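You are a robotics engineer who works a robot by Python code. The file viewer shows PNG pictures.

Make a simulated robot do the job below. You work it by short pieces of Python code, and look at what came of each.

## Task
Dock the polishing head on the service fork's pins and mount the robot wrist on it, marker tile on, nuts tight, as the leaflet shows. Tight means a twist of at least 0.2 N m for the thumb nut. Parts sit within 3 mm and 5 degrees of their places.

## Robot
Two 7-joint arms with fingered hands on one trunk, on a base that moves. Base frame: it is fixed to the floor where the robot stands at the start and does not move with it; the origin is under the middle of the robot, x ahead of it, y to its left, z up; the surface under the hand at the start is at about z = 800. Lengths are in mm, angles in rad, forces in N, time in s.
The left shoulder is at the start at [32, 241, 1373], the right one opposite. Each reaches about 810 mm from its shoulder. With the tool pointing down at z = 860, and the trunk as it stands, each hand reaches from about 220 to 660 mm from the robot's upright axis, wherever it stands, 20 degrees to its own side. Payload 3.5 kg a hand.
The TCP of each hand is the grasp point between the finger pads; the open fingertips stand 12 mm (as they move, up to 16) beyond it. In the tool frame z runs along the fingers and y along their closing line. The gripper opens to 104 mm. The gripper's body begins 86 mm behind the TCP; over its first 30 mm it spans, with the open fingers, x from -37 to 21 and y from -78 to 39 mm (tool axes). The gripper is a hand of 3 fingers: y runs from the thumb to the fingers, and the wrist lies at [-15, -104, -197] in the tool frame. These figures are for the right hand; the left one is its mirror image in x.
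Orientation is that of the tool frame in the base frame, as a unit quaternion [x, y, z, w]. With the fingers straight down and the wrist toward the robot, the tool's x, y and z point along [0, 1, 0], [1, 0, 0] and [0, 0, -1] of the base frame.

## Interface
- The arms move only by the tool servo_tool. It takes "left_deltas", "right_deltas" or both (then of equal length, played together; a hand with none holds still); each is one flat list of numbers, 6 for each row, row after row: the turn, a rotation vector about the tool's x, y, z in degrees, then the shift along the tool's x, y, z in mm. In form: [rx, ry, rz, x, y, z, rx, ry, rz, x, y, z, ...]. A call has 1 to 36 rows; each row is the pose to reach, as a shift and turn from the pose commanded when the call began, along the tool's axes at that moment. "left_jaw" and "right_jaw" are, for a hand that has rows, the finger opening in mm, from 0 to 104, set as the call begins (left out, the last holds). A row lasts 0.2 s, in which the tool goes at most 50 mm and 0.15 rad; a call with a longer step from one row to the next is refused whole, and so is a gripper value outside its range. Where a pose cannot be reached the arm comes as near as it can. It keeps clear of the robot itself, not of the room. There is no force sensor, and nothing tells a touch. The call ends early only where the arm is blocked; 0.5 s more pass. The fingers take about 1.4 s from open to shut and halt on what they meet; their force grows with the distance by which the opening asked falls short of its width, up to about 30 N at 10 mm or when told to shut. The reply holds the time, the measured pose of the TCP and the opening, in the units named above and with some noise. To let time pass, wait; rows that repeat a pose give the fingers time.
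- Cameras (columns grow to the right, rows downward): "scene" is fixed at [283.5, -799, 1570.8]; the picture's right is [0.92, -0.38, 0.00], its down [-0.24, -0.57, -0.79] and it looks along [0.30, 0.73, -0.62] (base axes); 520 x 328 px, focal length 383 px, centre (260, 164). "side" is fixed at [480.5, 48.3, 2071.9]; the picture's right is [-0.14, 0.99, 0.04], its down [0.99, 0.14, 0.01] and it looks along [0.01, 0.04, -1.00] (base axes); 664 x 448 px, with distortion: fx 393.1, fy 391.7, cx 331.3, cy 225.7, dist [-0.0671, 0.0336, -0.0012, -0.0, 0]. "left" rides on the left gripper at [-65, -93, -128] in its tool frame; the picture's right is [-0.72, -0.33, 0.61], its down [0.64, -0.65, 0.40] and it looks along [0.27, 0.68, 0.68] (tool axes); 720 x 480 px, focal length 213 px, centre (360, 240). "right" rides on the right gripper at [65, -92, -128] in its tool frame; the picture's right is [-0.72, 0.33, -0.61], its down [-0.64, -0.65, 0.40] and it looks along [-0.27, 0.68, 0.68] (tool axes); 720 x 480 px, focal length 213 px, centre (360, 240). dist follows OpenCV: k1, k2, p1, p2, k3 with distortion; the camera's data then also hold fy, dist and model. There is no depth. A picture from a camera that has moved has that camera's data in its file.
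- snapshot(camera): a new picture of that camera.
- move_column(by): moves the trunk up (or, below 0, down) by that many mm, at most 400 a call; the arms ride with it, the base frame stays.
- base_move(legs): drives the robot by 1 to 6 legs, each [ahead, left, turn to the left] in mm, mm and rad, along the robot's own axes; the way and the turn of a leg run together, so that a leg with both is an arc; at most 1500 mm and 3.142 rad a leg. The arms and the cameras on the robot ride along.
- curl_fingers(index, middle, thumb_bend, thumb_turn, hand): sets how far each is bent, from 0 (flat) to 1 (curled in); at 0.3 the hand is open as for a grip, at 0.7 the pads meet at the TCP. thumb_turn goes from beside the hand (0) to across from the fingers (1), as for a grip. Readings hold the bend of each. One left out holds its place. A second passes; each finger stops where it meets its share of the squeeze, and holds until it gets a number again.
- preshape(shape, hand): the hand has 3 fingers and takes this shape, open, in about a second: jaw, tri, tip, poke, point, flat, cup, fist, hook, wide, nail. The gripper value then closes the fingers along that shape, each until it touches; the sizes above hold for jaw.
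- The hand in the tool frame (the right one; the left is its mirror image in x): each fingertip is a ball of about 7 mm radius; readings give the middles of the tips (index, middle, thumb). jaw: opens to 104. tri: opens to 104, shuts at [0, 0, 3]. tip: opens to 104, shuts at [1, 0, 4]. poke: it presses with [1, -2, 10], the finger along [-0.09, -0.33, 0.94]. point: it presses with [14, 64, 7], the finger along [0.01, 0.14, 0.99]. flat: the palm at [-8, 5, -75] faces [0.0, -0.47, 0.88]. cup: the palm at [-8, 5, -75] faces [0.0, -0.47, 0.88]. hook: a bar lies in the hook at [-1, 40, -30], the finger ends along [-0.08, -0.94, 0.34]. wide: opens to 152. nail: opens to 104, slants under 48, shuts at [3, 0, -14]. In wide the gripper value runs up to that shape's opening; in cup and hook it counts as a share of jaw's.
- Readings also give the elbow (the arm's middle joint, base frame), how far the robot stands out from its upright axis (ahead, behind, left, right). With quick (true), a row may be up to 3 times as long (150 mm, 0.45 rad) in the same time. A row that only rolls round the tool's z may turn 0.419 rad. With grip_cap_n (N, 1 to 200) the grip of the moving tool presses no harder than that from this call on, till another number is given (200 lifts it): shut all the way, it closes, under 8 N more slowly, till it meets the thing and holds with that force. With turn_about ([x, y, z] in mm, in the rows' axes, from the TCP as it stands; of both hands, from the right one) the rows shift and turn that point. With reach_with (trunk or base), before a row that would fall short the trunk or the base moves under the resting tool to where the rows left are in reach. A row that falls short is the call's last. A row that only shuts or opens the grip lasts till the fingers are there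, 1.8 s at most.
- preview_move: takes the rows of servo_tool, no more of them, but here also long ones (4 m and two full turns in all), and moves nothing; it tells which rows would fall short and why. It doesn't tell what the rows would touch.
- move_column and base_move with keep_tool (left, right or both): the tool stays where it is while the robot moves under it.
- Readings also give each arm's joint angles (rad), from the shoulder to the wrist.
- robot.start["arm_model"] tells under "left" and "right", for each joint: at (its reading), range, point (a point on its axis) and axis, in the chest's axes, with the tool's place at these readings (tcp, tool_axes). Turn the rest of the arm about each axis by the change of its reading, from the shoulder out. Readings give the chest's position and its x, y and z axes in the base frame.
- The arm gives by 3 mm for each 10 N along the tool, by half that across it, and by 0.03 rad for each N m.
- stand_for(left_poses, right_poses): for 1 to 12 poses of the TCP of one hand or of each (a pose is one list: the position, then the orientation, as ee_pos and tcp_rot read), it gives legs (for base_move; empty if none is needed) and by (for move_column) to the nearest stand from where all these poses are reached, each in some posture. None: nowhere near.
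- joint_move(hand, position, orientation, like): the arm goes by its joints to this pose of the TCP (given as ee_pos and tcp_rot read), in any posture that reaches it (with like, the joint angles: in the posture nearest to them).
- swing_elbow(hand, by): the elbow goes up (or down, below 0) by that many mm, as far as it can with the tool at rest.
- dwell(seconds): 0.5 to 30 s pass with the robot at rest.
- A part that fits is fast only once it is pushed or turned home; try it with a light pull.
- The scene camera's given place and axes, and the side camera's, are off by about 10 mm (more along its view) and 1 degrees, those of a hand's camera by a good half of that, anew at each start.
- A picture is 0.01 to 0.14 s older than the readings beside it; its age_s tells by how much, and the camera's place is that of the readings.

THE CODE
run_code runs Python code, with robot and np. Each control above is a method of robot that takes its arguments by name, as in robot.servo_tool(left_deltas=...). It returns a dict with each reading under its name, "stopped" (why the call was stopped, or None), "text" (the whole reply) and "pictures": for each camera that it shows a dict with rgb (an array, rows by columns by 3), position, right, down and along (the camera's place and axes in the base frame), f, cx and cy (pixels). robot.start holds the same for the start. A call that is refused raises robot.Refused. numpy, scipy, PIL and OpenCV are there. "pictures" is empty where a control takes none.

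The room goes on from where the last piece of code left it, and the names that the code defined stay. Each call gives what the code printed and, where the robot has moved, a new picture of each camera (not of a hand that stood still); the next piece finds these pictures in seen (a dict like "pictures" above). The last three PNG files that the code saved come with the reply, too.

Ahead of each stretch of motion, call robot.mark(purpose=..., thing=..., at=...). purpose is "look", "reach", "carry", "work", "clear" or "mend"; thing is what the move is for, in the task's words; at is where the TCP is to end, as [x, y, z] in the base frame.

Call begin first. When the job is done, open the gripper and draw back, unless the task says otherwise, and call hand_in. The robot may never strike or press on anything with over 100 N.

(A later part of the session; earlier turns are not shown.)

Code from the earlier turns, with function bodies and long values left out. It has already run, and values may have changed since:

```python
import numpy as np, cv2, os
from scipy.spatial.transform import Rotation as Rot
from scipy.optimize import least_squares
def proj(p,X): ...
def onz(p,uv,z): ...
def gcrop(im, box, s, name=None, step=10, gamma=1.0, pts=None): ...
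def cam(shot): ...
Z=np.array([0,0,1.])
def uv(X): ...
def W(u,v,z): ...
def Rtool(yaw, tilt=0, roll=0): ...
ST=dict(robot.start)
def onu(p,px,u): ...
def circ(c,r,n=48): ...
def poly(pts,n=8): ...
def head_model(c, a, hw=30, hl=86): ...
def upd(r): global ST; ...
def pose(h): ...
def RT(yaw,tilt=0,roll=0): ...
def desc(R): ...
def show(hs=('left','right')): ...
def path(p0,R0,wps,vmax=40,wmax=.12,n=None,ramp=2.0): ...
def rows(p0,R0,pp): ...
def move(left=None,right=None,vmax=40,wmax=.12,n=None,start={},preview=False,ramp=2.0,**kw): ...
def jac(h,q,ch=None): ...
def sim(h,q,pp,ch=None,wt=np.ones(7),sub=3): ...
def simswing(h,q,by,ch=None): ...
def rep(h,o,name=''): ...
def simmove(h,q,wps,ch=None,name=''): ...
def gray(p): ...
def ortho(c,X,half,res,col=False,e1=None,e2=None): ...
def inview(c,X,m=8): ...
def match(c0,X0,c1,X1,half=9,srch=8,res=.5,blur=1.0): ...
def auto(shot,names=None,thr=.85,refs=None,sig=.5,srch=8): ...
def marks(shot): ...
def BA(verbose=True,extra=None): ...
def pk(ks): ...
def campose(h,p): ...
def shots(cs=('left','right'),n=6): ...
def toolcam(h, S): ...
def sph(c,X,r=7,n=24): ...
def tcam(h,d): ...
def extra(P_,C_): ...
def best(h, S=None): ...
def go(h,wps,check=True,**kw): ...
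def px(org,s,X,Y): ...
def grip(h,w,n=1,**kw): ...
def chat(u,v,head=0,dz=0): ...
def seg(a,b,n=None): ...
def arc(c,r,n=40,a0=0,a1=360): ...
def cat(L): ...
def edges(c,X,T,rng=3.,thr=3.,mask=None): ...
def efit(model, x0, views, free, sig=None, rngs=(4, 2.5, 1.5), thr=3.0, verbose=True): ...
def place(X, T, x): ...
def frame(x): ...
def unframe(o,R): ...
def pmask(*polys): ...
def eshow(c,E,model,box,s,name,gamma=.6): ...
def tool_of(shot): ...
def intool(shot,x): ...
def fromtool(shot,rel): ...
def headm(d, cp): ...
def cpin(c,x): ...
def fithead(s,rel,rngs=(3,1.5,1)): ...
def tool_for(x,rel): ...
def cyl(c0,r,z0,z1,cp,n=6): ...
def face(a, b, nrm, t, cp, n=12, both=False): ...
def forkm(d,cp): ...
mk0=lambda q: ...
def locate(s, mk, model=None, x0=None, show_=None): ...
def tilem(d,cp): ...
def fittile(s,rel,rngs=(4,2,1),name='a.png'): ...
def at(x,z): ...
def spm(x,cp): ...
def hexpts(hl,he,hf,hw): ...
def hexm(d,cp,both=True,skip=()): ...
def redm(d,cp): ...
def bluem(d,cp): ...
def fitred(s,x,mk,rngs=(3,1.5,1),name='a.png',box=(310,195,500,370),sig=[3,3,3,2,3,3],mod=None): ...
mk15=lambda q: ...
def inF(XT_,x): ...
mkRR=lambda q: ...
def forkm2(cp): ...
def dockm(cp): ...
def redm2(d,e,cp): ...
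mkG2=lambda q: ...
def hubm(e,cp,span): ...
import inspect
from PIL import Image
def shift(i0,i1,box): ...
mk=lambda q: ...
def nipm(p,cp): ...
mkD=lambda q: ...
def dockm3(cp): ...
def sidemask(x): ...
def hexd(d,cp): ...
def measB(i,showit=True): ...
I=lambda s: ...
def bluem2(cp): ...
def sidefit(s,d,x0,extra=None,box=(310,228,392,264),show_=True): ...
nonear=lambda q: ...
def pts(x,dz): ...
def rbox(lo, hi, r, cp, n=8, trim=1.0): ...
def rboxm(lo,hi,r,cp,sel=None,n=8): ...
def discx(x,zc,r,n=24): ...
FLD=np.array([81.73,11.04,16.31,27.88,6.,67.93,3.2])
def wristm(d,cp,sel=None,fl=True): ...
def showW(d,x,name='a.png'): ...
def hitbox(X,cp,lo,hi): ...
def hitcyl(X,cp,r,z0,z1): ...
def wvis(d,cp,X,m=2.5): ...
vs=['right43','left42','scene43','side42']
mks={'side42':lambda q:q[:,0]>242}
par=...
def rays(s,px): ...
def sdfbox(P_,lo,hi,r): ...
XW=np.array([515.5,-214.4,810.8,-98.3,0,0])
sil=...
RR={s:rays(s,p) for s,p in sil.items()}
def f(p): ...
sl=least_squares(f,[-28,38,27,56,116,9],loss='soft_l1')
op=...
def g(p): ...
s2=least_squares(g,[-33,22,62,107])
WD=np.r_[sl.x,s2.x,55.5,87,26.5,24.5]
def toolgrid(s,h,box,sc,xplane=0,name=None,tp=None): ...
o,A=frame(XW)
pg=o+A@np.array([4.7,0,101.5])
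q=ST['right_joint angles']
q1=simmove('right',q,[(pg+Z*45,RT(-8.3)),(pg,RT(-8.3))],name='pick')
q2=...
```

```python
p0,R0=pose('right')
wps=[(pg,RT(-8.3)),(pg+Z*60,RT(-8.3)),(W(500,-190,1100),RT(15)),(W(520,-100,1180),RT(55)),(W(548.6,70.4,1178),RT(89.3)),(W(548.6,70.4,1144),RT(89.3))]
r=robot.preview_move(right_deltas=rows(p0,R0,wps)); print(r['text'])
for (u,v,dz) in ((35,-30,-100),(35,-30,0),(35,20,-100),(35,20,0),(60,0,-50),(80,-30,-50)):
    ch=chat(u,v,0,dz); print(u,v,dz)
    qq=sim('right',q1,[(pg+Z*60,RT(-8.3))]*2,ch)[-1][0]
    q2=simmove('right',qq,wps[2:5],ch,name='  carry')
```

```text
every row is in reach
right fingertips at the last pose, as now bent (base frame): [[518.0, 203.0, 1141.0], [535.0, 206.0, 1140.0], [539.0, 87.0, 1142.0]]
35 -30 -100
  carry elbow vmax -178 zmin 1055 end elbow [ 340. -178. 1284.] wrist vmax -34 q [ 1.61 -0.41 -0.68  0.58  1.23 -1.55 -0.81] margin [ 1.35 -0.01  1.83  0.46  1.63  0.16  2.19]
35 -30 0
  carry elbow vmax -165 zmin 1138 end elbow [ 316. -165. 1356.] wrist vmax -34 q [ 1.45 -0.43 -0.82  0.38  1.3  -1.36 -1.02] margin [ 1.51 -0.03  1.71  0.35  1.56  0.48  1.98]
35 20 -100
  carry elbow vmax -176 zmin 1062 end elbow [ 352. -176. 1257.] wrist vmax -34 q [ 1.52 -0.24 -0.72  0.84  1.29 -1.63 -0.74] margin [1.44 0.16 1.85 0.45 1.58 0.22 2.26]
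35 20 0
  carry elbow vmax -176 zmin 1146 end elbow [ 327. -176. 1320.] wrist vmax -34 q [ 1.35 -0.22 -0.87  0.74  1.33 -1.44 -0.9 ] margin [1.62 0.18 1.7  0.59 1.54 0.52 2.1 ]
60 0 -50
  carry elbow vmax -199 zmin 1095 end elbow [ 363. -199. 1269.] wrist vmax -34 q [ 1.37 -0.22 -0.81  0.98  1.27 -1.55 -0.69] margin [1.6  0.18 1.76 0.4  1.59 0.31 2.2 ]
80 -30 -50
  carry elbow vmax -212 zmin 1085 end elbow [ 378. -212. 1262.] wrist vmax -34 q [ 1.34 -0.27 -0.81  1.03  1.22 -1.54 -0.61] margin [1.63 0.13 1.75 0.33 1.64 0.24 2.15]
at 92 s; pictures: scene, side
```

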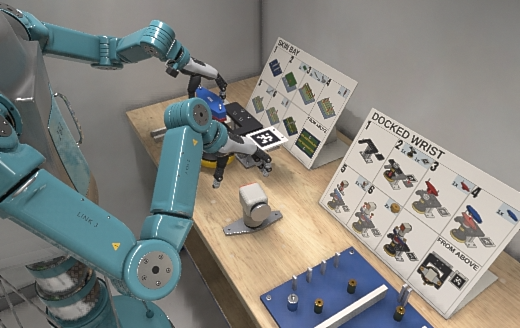

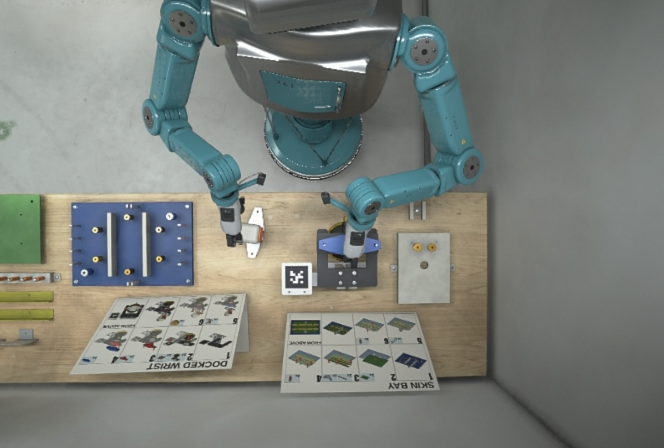

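```python
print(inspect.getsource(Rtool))
def RN(yaw,roll=0,tilt=0): return Rot.from_euler('z',yaw,degrees=True).as_matrix()@RT(0,tilt,roll)
print(desc(RN(30,20)),uv(RN(0,20)@[0,0,-100]),uv(RN(0,0,10)@[0,0,-100]))
qL=np.array(ST['left_joint angles'])
for (u,v,dz) in ((35,-30,-100),(35,-30,0),(70,-30,-40),(70,-10,-40),(70,-10,0)):
    ch=chat(u,v,0,dz); print('== stand',u,v,dz)
    qa=sim('left',qL,[(W(537,70,1080),RT(0))]*3,ch)[-1][0]
    qb=simmove('left',qa,[(W(560,240,1060),RT(0)),(W(565,305,900),RT(0)),(W(565,305,834),RT(0))],ch,' nut1')
    qb2=simmove('left',qb,[(W(565,352,834),RT(0))],ch,' nut2')
    qc=simmove('left',qb,[(W(565,300,900),RT(0)),(W(550,220,1075),RT(0)),(W(544,138,1075),RT(0))],ch,' put1')
    simmove('left',qc,[(W(544,138,1065),RT(y)) for y in(20,40)],ch,' +40')
    simmove('left',qc,[(W(544,138,1065),RT(y)) for y in(-30,-60)],ch,' -60')
    simmove('left',qc,[(W(544,138,1065),RT(y)) for y in(-30,-60,-90,-120,-150)],ch,' -150')
    qd=simmove('left',qc,[(W(450,70,1080),RT(0)),(W(544,2,1075),RT(0))],ch,' put2')
    simmove('left',qd,[(W(544,2,1065),RT(y)) for y in(30,60)],ch,' +60')
    simmove('left',qd,[(W(544,2,1065),RT(y)) for y in(-20,-40)],ch,' -40')
```

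```text
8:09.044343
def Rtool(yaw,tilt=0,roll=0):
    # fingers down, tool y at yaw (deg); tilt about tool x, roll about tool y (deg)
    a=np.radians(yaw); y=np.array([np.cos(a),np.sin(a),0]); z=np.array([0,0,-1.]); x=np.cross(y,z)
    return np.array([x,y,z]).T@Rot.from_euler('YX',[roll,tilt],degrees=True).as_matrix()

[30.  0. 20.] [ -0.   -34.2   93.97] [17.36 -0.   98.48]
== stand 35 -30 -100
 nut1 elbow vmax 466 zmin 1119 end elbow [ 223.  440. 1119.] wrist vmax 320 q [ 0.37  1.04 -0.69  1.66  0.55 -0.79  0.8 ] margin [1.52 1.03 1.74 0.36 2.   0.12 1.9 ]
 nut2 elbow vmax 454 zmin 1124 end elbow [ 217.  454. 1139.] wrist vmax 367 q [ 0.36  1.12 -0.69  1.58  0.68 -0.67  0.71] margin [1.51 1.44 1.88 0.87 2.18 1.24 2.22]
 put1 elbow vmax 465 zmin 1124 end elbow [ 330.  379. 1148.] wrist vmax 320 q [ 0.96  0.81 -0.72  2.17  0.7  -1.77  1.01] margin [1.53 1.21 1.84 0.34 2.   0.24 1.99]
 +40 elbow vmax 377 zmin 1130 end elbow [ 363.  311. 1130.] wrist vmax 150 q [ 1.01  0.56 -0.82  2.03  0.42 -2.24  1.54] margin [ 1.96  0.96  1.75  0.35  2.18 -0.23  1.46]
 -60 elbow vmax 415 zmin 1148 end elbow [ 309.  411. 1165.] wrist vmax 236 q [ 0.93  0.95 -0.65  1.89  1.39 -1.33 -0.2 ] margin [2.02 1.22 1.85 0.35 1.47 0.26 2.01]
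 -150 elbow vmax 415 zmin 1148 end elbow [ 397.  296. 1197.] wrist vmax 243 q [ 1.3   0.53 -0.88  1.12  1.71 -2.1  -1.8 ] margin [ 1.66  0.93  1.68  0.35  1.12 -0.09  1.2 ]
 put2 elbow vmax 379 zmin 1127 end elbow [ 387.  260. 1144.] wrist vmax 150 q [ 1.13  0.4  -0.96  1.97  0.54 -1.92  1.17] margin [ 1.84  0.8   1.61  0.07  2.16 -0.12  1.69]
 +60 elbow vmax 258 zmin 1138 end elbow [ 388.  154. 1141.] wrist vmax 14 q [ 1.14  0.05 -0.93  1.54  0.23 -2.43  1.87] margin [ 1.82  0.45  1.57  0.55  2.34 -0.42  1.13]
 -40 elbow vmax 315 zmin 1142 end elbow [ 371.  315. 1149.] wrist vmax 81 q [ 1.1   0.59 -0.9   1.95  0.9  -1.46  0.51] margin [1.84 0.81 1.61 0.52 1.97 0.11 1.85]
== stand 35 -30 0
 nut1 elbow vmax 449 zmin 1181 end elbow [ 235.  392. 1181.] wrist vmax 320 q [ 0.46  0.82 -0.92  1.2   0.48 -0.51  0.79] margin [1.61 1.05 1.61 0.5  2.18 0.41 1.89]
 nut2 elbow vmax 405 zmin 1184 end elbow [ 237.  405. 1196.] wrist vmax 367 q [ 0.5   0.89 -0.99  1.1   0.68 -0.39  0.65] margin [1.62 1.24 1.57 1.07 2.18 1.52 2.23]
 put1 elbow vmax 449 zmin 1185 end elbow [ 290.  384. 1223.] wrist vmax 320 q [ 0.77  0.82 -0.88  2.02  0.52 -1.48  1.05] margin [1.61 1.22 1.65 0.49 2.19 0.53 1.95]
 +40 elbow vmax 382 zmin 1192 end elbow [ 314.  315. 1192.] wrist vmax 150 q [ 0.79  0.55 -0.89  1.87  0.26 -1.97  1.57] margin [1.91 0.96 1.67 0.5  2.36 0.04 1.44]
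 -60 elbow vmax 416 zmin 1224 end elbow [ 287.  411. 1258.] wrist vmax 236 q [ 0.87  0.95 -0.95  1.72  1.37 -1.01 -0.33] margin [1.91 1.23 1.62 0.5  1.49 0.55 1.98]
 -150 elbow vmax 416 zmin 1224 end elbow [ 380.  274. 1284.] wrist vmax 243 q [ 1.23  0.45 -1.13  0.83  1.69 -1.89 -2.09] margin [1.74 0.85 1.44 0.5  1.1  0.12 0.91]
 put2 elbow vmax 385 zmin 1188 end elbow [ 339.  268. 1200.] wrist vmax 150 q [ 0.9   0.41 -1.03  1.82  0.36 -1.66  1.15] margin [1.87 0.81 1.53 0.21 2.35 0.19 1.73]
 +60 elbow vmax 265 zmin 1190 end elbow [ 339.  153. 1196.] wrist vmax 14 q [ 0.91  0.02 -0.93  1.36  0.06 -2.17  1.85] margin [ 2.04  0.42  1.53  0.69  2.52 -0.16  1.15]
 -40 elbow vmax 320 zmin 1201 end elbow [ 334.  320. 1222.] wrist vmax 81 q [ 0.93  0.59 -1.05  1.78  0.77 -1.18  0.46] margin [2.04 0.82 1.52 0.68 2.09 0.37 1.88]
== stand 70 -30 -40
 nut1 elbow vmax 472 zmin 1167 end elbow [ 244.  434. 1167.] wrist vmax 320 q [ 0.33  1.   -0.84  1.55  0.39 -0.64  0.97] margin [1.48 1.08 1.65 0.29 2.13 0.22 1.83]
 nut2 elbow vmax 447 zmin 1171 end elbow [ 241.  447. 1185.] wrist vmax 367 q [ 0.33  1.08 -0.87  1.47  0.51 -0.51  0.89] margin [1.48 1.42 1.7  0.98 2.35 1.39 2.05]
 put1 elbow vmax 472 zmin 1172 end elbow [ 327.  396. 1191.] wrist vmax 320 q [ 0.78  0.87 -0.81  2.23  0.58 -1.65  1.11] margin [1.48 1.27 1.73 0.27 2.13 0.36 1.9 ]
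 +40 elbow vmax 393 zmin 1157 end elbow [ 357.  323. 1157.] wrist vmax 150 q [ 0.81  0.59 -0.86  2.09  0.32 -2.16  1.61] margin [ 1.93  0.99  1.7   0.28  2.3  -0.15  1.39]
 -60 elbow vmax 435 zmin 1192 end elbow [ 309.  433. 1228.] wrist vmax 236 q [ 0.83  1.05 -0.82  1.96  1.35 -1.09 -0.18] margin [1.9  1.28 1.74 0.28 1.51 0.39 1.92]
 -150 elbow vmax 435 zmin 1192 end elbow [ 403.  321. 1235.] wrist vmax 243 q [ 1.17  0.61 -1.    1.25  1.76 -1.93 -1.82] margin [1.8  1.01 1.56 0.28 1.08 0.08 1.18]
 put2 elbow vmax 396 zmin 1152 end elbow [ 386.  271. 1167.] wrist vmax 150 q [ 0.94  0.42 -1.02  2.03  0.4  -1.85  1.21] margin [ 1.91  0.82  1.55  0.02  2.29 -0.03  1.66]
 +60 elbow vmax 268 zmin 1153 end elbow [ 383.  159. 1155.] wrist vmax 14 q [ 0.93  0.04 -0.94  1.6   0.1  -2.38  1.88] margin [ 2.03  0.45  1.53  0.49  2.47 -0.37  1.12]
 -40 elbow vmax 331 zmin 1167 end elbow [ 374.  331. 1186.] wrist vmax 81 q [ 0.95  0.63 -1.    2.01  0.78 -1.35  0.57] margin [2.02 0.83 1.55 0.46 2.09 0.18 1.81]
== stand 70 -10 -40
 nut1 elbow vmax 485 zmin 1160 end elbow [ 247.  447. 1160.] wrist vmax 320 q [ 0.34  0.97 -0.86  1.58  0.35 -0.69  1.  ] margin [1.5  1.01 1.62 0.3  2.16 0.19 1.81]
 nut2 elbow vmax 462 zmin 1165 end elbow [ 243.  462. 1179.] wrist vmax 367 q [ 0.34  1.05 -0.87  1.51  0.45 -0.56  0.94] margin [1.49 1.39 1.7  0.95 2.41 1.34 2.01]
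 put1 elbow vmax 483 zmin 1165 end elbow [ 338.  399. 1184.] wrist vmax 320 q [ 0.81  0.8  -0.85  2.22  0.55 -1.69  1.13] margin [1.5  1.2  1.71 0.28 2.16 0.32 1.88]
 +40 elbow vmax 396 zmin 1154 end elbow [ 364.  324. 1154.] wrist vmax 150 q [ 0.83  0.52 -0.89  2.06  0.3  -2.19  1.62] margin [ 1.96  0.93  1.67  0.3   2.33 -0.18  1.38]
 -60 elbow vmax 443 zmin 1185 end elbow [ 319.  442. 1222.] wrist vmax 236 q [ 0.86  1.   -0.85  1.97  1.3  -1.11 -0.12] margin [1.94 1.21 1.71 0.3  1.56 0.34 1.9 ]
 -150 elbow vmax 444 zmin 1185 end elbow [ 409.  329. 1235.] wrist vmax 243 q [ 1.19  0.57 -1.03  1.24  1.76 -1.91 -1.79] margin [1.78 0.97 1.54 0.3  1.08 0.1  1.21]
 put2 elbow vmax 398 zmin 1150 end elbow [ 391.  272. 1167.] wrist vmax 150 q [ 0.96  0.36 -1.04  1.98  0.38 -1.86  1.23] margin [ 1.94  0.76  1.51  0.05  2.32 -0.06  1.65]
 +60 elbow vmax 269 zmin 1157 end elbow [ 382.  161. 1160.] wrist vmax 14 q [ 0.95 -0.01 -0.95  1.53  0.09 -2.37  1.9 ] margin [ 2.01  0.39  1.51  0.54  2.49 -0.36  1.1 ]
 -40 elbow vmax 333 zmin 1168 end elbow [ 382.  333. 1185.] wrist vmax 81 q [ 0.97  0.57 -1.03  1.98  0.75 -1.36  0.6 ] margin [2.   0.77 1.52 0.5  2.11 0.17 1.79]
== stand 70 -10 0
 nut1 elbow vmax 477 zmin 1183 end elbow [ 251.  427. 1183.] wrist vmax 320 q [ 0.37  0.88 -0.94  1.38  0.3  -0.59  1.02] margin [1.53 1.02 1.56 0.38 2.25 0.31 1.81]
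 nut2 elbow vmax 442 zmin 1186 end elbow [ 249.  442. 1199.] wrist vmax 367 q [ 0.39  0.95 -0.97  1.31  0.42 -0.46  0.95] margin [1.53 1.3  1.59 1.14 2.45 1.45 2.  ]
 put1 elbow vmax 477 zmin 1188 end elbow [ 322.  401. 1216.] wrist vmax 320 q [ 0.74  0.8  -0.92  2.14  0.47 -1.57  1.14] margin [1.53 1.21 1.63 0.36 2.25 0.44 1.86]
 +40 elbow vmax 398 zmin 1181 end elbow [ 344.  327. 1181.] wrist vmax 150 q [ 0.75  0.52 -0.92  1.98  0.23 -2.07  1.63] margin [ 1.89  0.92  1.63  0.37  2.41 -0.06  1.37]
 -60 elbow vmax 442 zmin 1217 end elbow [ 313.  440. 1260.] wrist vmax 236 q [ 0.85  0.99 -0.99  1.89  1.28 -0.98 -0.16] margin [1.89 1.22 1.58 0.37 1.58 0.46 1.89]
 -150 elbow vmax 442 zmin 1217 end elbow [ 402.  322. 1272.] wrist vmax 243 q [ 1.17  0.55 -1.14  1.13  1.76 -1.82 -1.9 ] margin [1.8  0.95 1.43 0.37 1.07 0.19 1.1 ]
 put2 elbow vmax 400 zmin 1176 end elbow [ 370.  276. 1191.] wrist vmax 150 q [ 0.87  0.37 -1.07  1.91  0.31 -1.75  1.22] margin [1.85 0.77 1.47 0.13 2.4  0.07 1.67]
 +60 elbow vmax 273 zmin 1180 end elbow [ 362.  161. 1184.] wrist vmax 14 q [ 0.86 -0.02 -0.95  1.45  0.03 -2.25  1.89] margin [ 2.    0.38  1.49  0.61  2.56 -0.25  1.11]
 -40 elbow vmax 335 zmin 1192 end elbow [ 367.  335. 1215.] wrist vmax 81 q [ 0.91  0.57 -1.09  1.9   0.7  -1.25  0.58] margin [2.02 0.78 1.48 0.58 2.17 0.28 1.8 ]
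at 92 s; pictures: none, as the robot has not moved
```

```python
robot.mark(purpose='clear',thing='blue force plate',at=[float(x) for x in W(537,80,1068)])
p0,R0=best('left'); pc=p0+R0[:,2]*4.2
pp=[(p0,R0),(p0+Z*2,R0)]+path(p0+Z*2,R0,[(p0+Z*22,R0),(W(537,80,1068),RT(-1))],vmax=25,ramp=1.)
r=upd(robot.servo_tool(left_deltas=rows(pc,R0,pp),left_jaw=96)); show(['left'])
S=shots(('left',),6)
robot.mark(purpose='reach',thing='robot wrist and first thumb nut',at=[float(x) for x in pg])
sL=best('left'); sR=best('right')
wl=[(W(548,170,1068),RT(0)),(W(562,275,985),RT(0)),(W(565,302.5,868),RT(0))]
rep('left',sim('left',ST['left_joint angles'],path(*sL,wl)),'sim')
r=move(left=wl,right=[(pg+Z*33,RT(-8.3))],start={'left':sL,'right':sR},vmax=42,left_jaw=50,right_jaw=80); show(['left','right'])
S=shots(('left','right','side'),8)
Image.fromarray(I('left45')).resize((1440,960),Image.LANCZOS).save('a.png'); Image.fromarray(I('right45')).resize((1440,960),Image.LANCZOS).save('b.png')
```

```text
left uvz [ 536.27   80.15 1067.3 ] yaw,tilt,roll [-1.51  0.15  0.17] w 93.9 elbow [ 354.41  332.41 1138.4 ] q [1.014, 0.641, -0.843, 2.128, 0.616, -1.838, 1.08]
t 93.8 base [45.5, -23.5, -0.001] chest [68.9, -25.7, 1275.6] [0.9969, 0.0013, -0.0784]
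shots 44
sim elbow vmax 461 zmin 1136 end elbow [ 224.  449. 1136.] wrist vmax 318 q [ 0.41  1.1  -0.69  1.74  0.61 -0.86  0.81] margin [1.56 1.08 1.74 0.36 2.06 0.18 1.93]
left uvz [563.52 302.01 866.3 ] yaw,tilt,roll [ 0.28 -0.31 -0.19] w 50.1 elbow [ 225.13  447.93 1137.3 ] q [0.422, 1.11, -0.716, 1.745, 0.595, -0.85, 0.843]
right uvz [ 514.56 -220.96  944.8 ] yaw,tilt,roll [-8.    0.08  0.08] w 79.5 elbow [ 212.81 -390.62 1045.9 ] q [0.653, 0.38, -0.754, 1.897, 0.225, -1.58, 0.806]
t 96.4 base [45.5, -23.5, -0.001] chest [69.0, -25.8, 1275.3] [0.9969, 0.0013, -0.0786]
shots 45
at 96 s; pictures: scene, right, left, side, a.png, b.png
```

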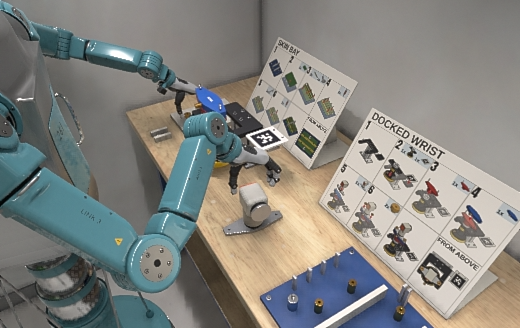

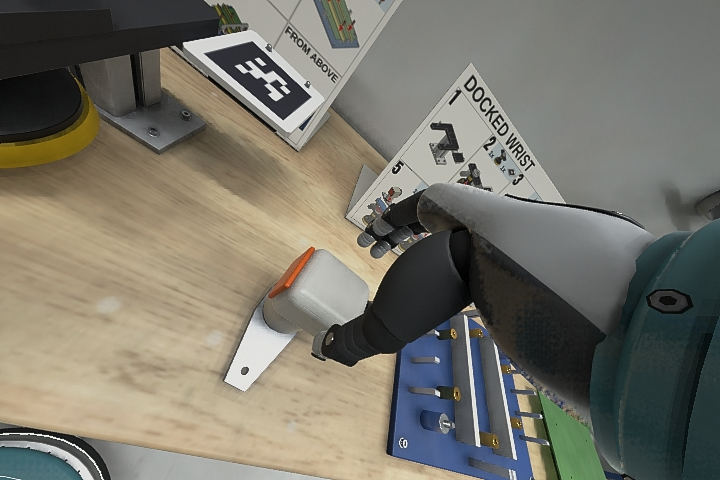

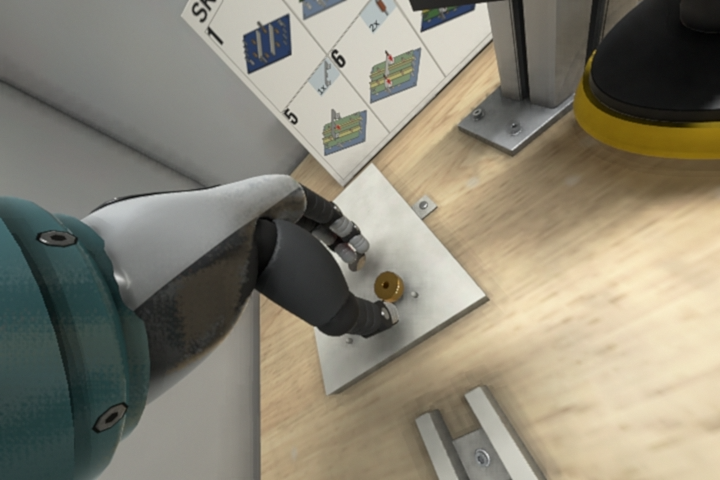

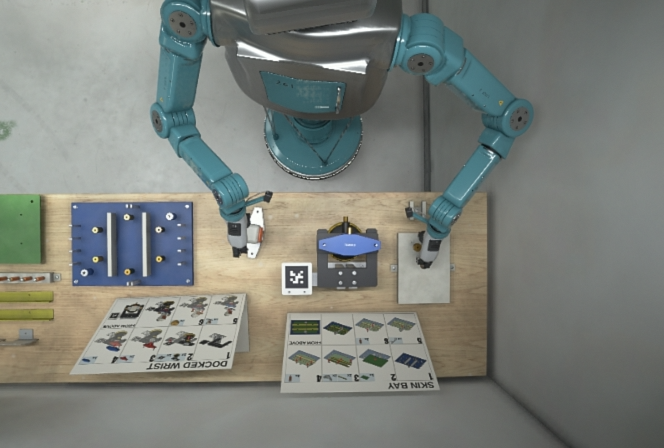

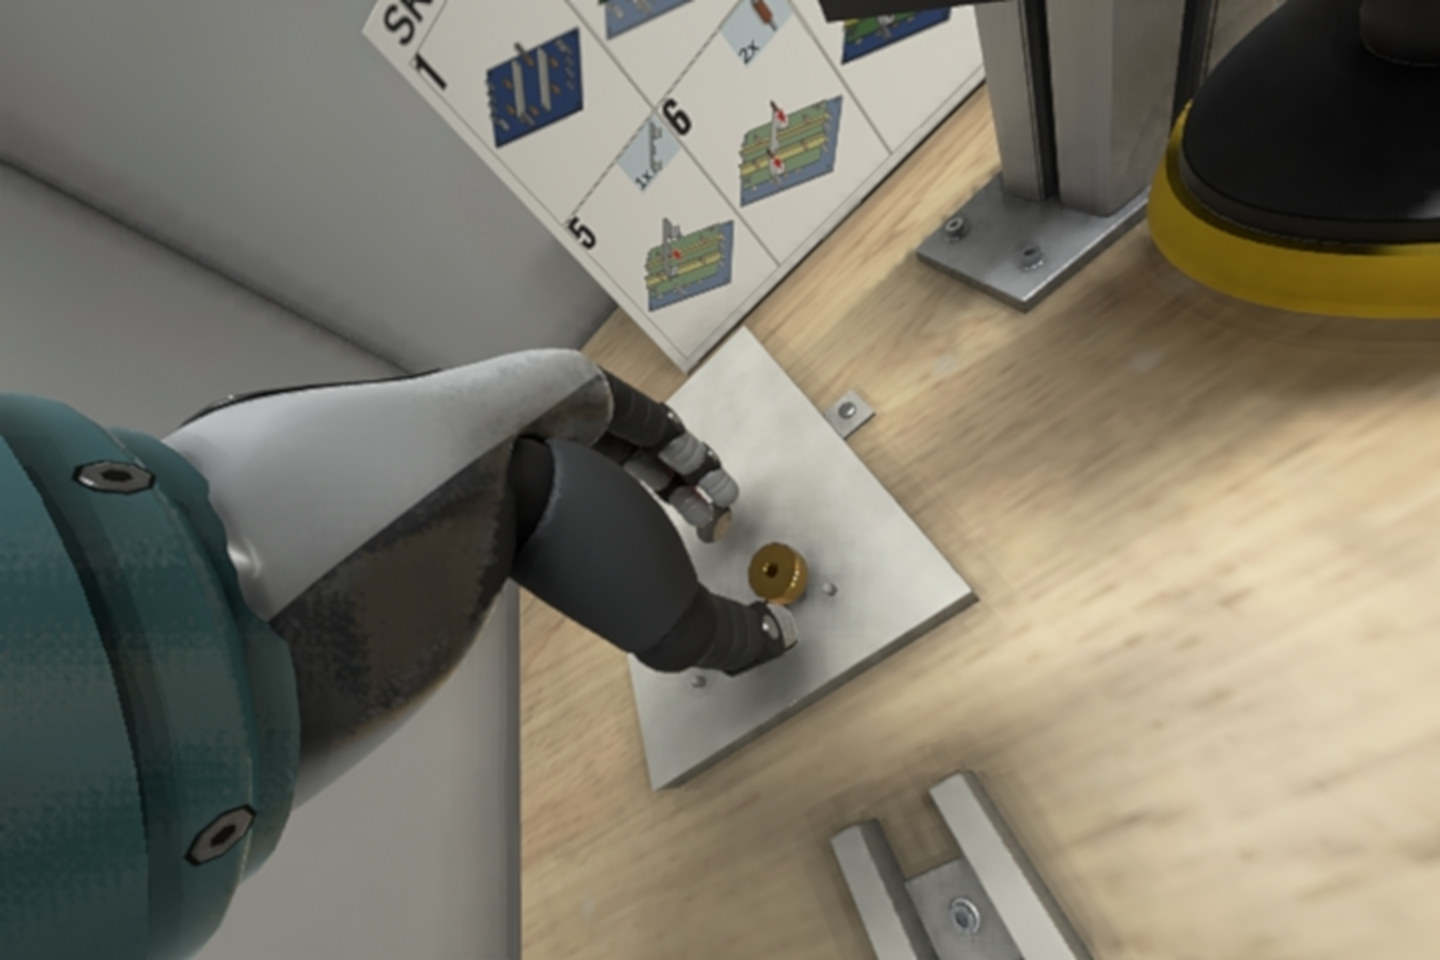

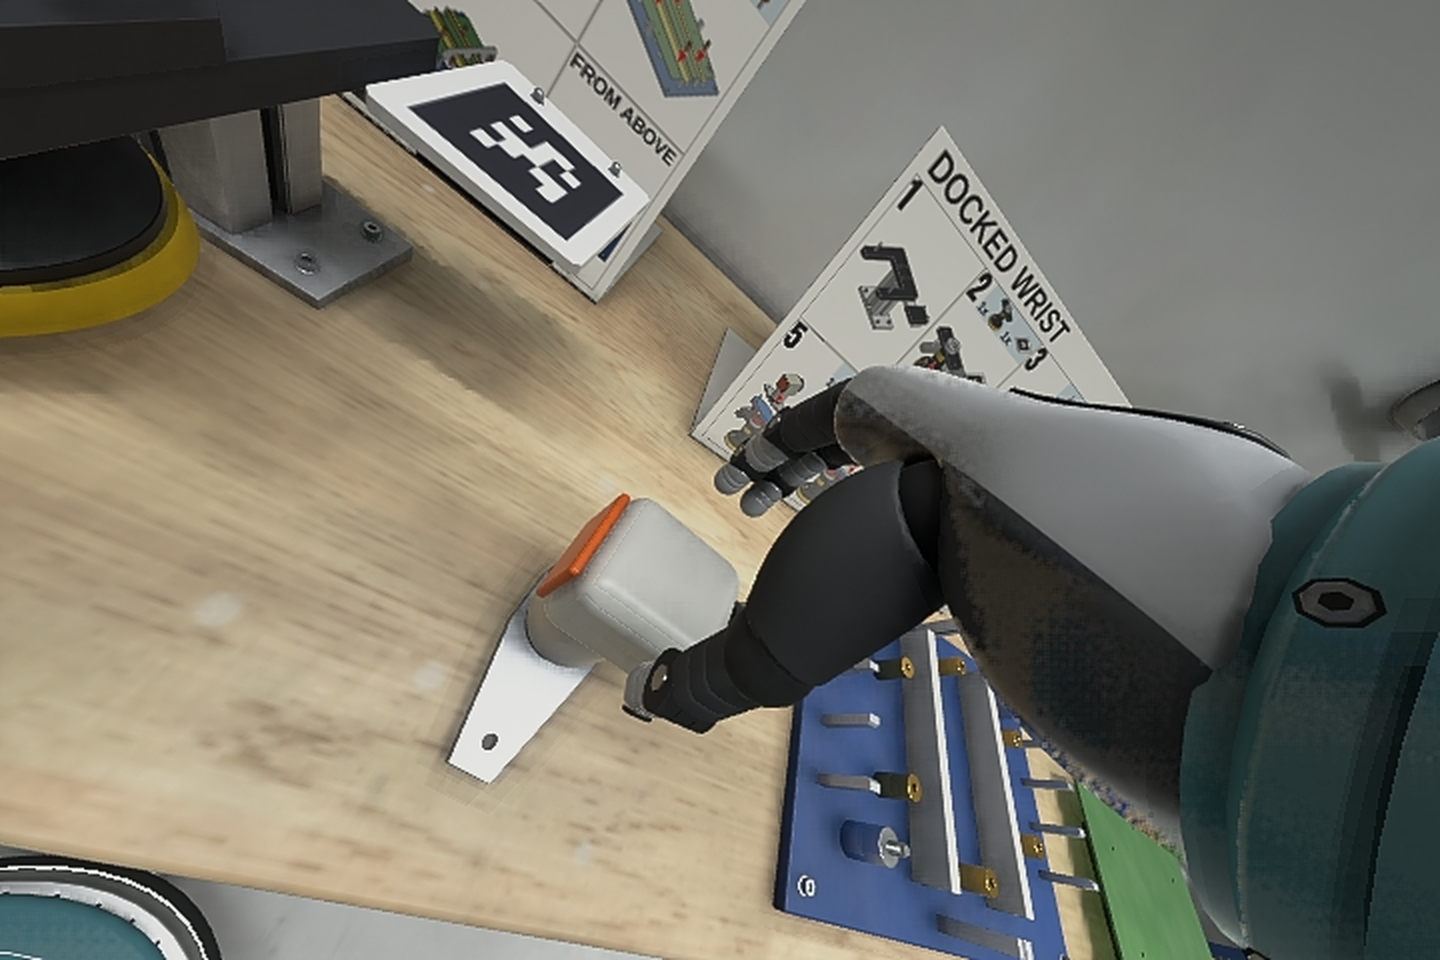

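```python
def nutm(d,cp):
    r,h,rh=d[:3]; a=np.degrees(np.arctan2(cp[1],cp[0]))
    return cat([arc([0,0,0],r,20,a+95,a+265),arc([0,0,-h],r,16,a-65,a+65),arc([0,0,0],rh,10)])
ND=np.array([12.,12,2.8]); xn=np.array([565.2,304.7,836.1,0,0,0])
c=cam('left45'); cp=cpin(c,xn)
gcrop(I('left45'),(366,262,422,312),18,'a.png',step=5,gamma=.7)
gcrop(I('left45'),(366,262,422,312),18,'b.png',step=5,gamma=.7,pts=proj(c,place(*nutm(ND,cp),xn)[0]))
ims=[]
for s in ('left0','left1','left2','left3','left4','left5','left22','left23','left24','left25','left33','left42','scene0','side0'):
    P_=proj(cam(s),np.array([W(565.2,304.7,828),W(565.6,351.8,828)])); m=P_.mean(0).round().astype(int); h,w=I(s).shape[:2]
    if 35<m[0]<w-35 and 35<m[1]<h-35: 
        im=gcrop(I(s),(m[0]-35,m[1]-35,m[0]+35,m[1]+35),5,None,1000,gamma=.7); cv2.putText(im,s,(5,20),0,.6,(255,0,255),1); ims.append(im)
while len(ims)%4: ims.append(ims[0]*0)
Image.fromarray(np.vstack([np.hstack(ims[i:i+4]) for i in range(0,len(ims),4)])).save('c.png')
```

```text
at 96 s; pictures: a.png, b.png, c.png
```

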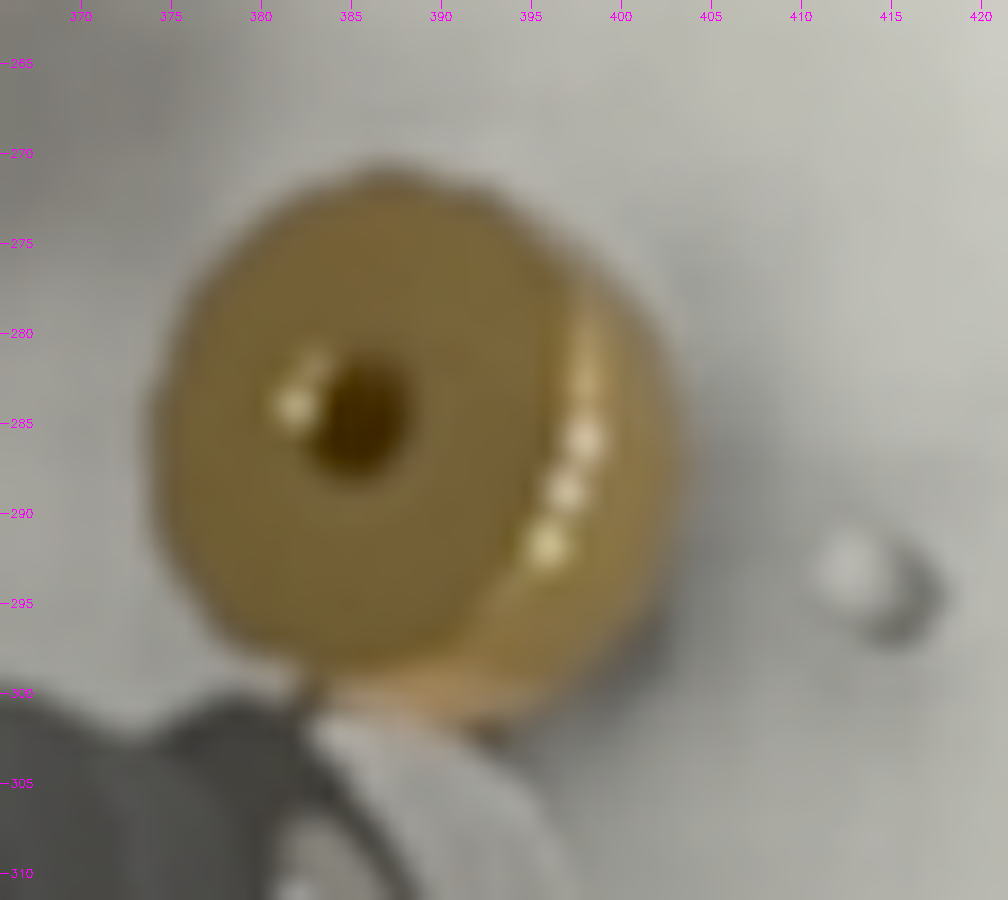

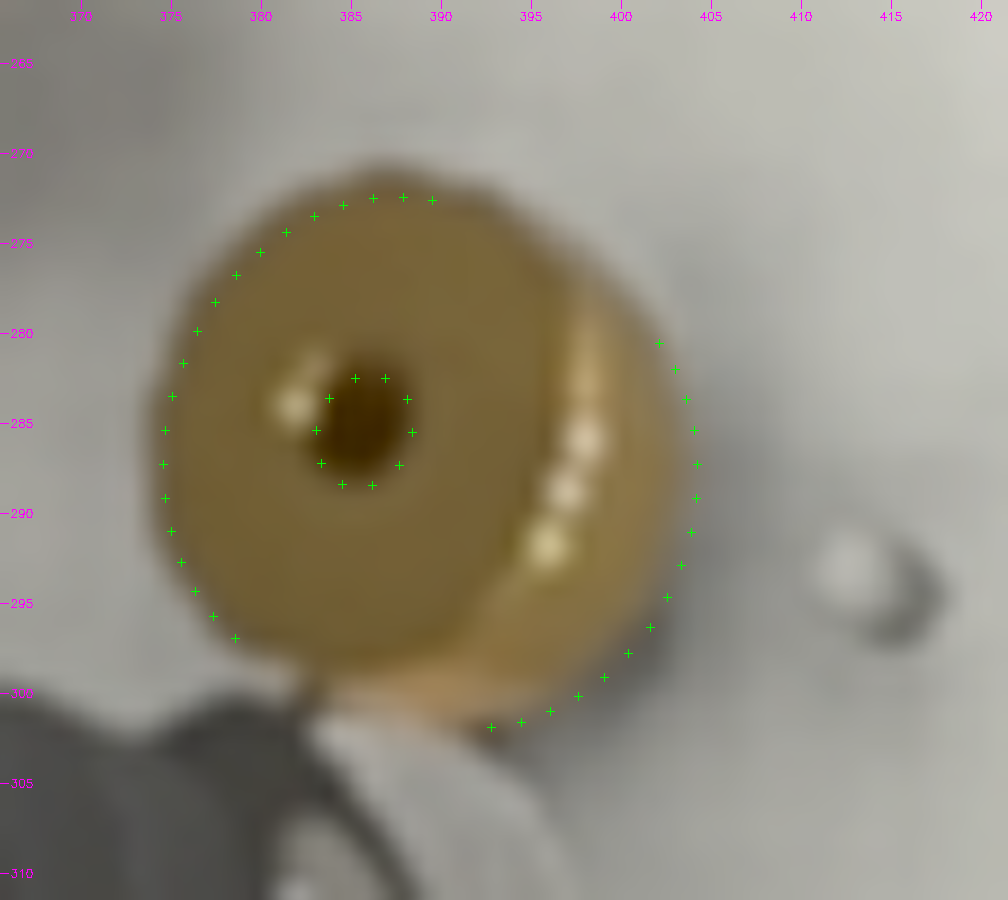

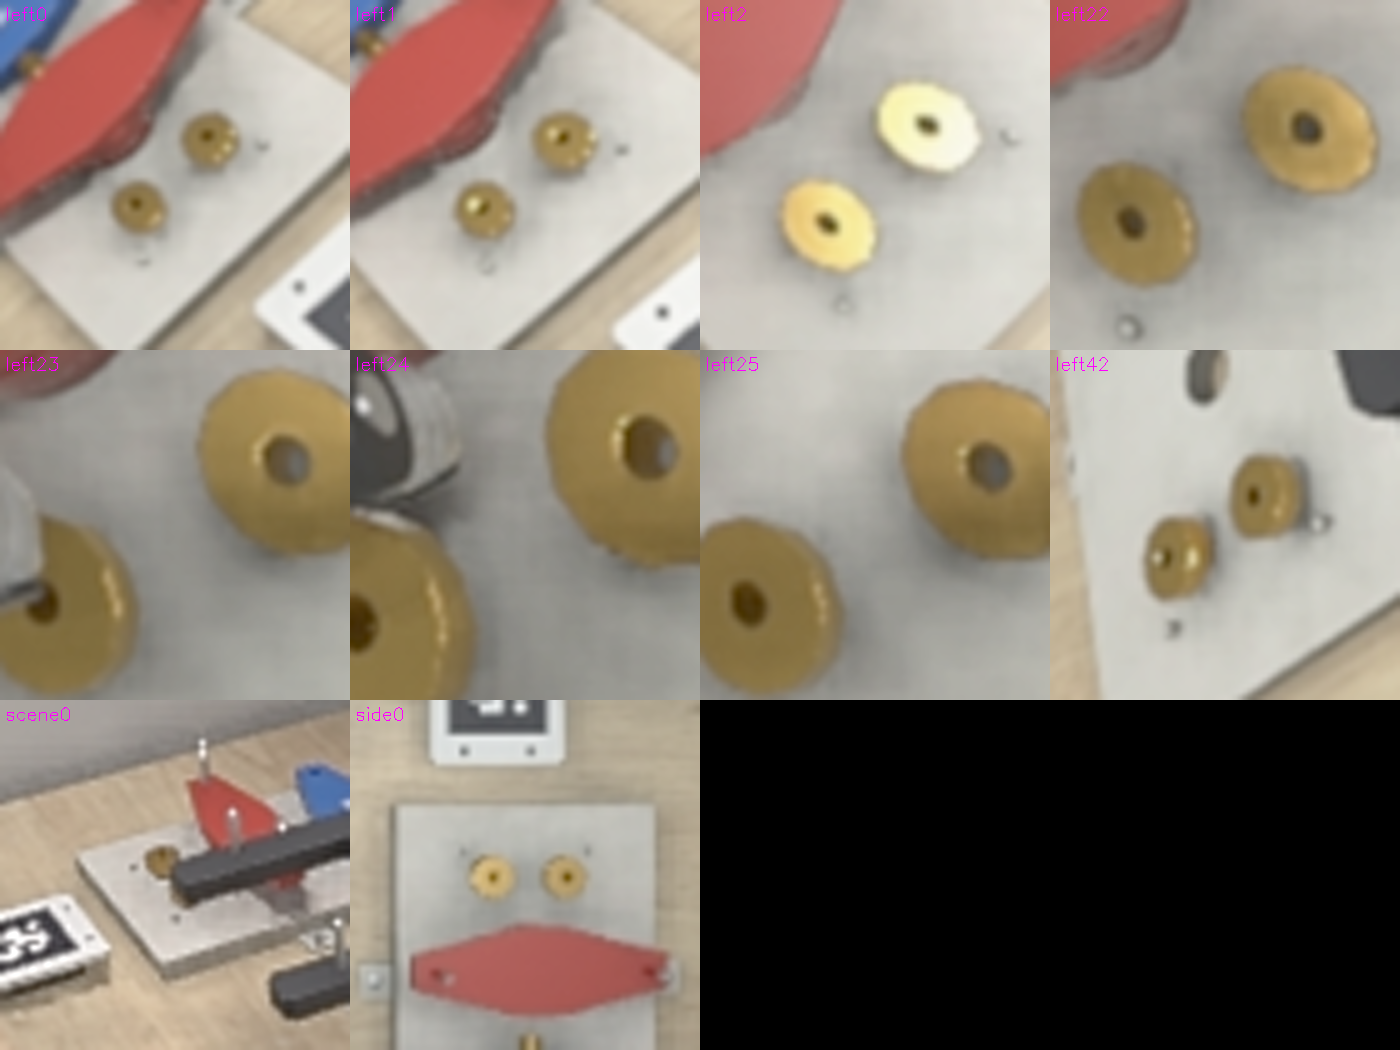

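```python
mk45=pmask([(0,190),(290,170),(340,200),(372,240),(368,272),(345,275),(360,296),(392,299),(402,312),(398,328),(365,342),(320,338),(250,290),(150,410),(100,480),(0,480)])
cp=cpin(cam('left45'),xn)
def m_(p,i): return place(*nutm(p[:3],cp),np.r_[p[3:6],0,0,0])
p,E=efit(m_,np.r_[13,10,3,xn[:3]],[(cam('left45'),mk45)],[0,1,2,3,4],rngs=(2,1.5,1))
ND=p[:3]; xn=np.r_[p[3:6],0,0,0]; eshow(cam('left45'),E[0],m_(p,0),(366,262,422,312),14,'a.png')
print('nut in tool',intool('left45',xn)[0], uv(tool_of('left45')[0]))
mkR80=pmask([(720,190),(430,170),(385,200),(352,235),(365,262),(378,268),(372,305),(345,320),(308,335),(308,360),(355,370),(410,352),(470,300),(570,410),(620,480),(720,480)])
def wfit(s,x0,mk,free=range(6),sig=[3,3,3,2,2,2],box=(215,235,380,400),name='b.png',rngs=(2.5,1.5,1),sc=7):
    cp=cpin(cam(s),x0); d=WD; sel=rboxm([d[0],-d[2],d[3]],[d[1],d[2],d[4]],d[5],cp)[1]; X,T=wristm(d,cp,sel); v=wvis(d,cp,X); X,T=X[v],T[v]
    x,E=efit(lambda x,i:place(X,T,x),x0,[(cam(s),mk)],list(free),sig=[sig[i] for i in free],rngs=rngs)
    eshow(cam(s),E[0],place(X,T,x),box,sc,name,gamma=1); rel=intool(s,x); print('rel',rel[0],Rot.from_matrix(rel[1]).as_euler('xyz',degrees=True)); return x,rel
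xw,rel=wfit('right45',XW,mkR80,free=[0,1,3]); print(uv(tool_of('right45')[0]),desc(tool_of('right45')[1]))
```

```text
fit [ 12.86   9.35   2.67 565.76 304.58 836.1 ] n [44] med px 0.07 sd [0.11 0.43 0.1  0.11 0.09]
nut in tool [ 1.42  1.2  32.26] [564.46 303.19 868.35]
fit [ 514.33 -213.37  810.8   -97.71    0.      0.  ] n [112] med px 0.15 sd [0.08 0.06 0.08]
rel [  6.11  -0.4  133.83] [-179.86    0.14  179.86]
[ 514.17 -219.84  944.62] [-7.85  0.14  0.14]
at 96 s; pictures: a.png, b.png
```

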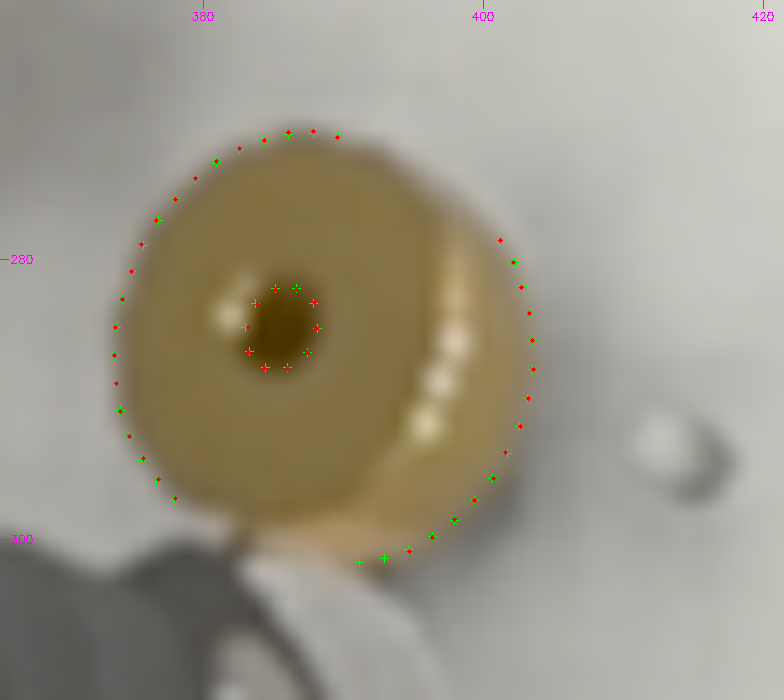

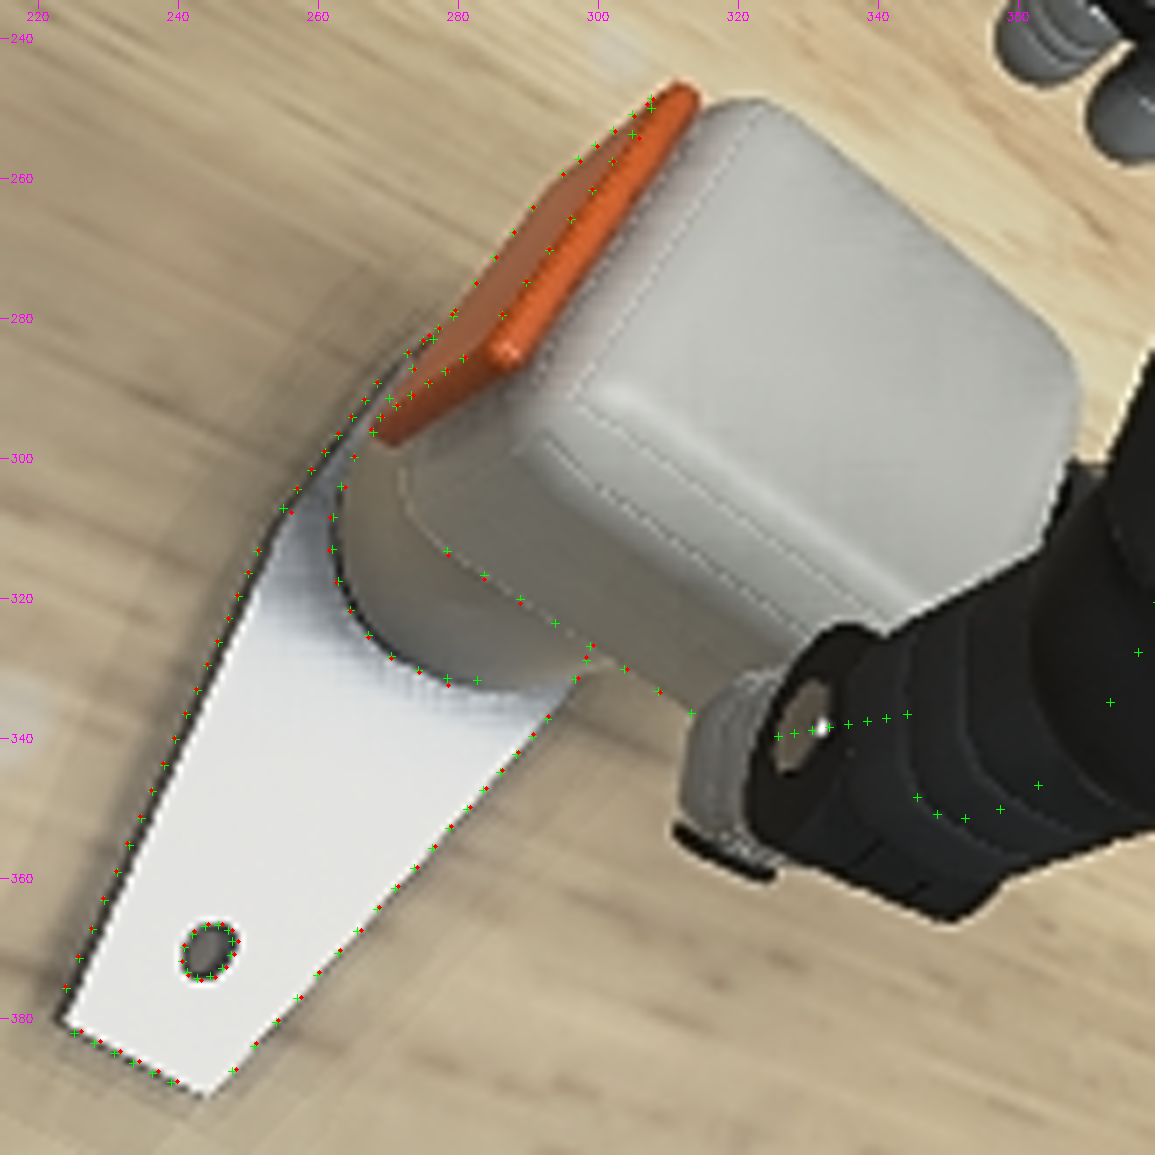

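```python
k=np.array([.25,.7,1.])
r=upd(robot.servo_tool(left_deltas=[float(x) for a in k for x in (0,0,0,-.6*a,1.2*a,33.3*a)],right_deltas=[float(x) for a in k for x in (0,0,0,1.2*a,0,33.5*a)],left_jaw=42,right_jaw=72))
S=shots(('left',),4); cp=cpin(cam('left46'),xn)
p,E=efit(m_,np.r_[ND,xn[:3]],[(cam('left46'),mk45)],[3,4],rngs=(2,1.5,1)); print('nut in tool',intool('left46',np.r_[p[3:6],0,0,0])[0],ST['left_fingertips'])
eshow(cam('left46'),E[0],m_(p,0),(325,220,405,320),9,'a.png')
```

```text
shots 46
fit [ 12.86   9.35   2.67 563.91 304.56 836.1 ] n [29] med px 0.16 sd [0.09 0.09]
nut in tool [ 1.9  -1.11 -1.52] [[-5.7, 27.8, 4.3], [10.9, 28.4, 4.3], [0.6, -28.4, 1.8]]
at 98 s; pictures: scene, right, left, side, a.png
```

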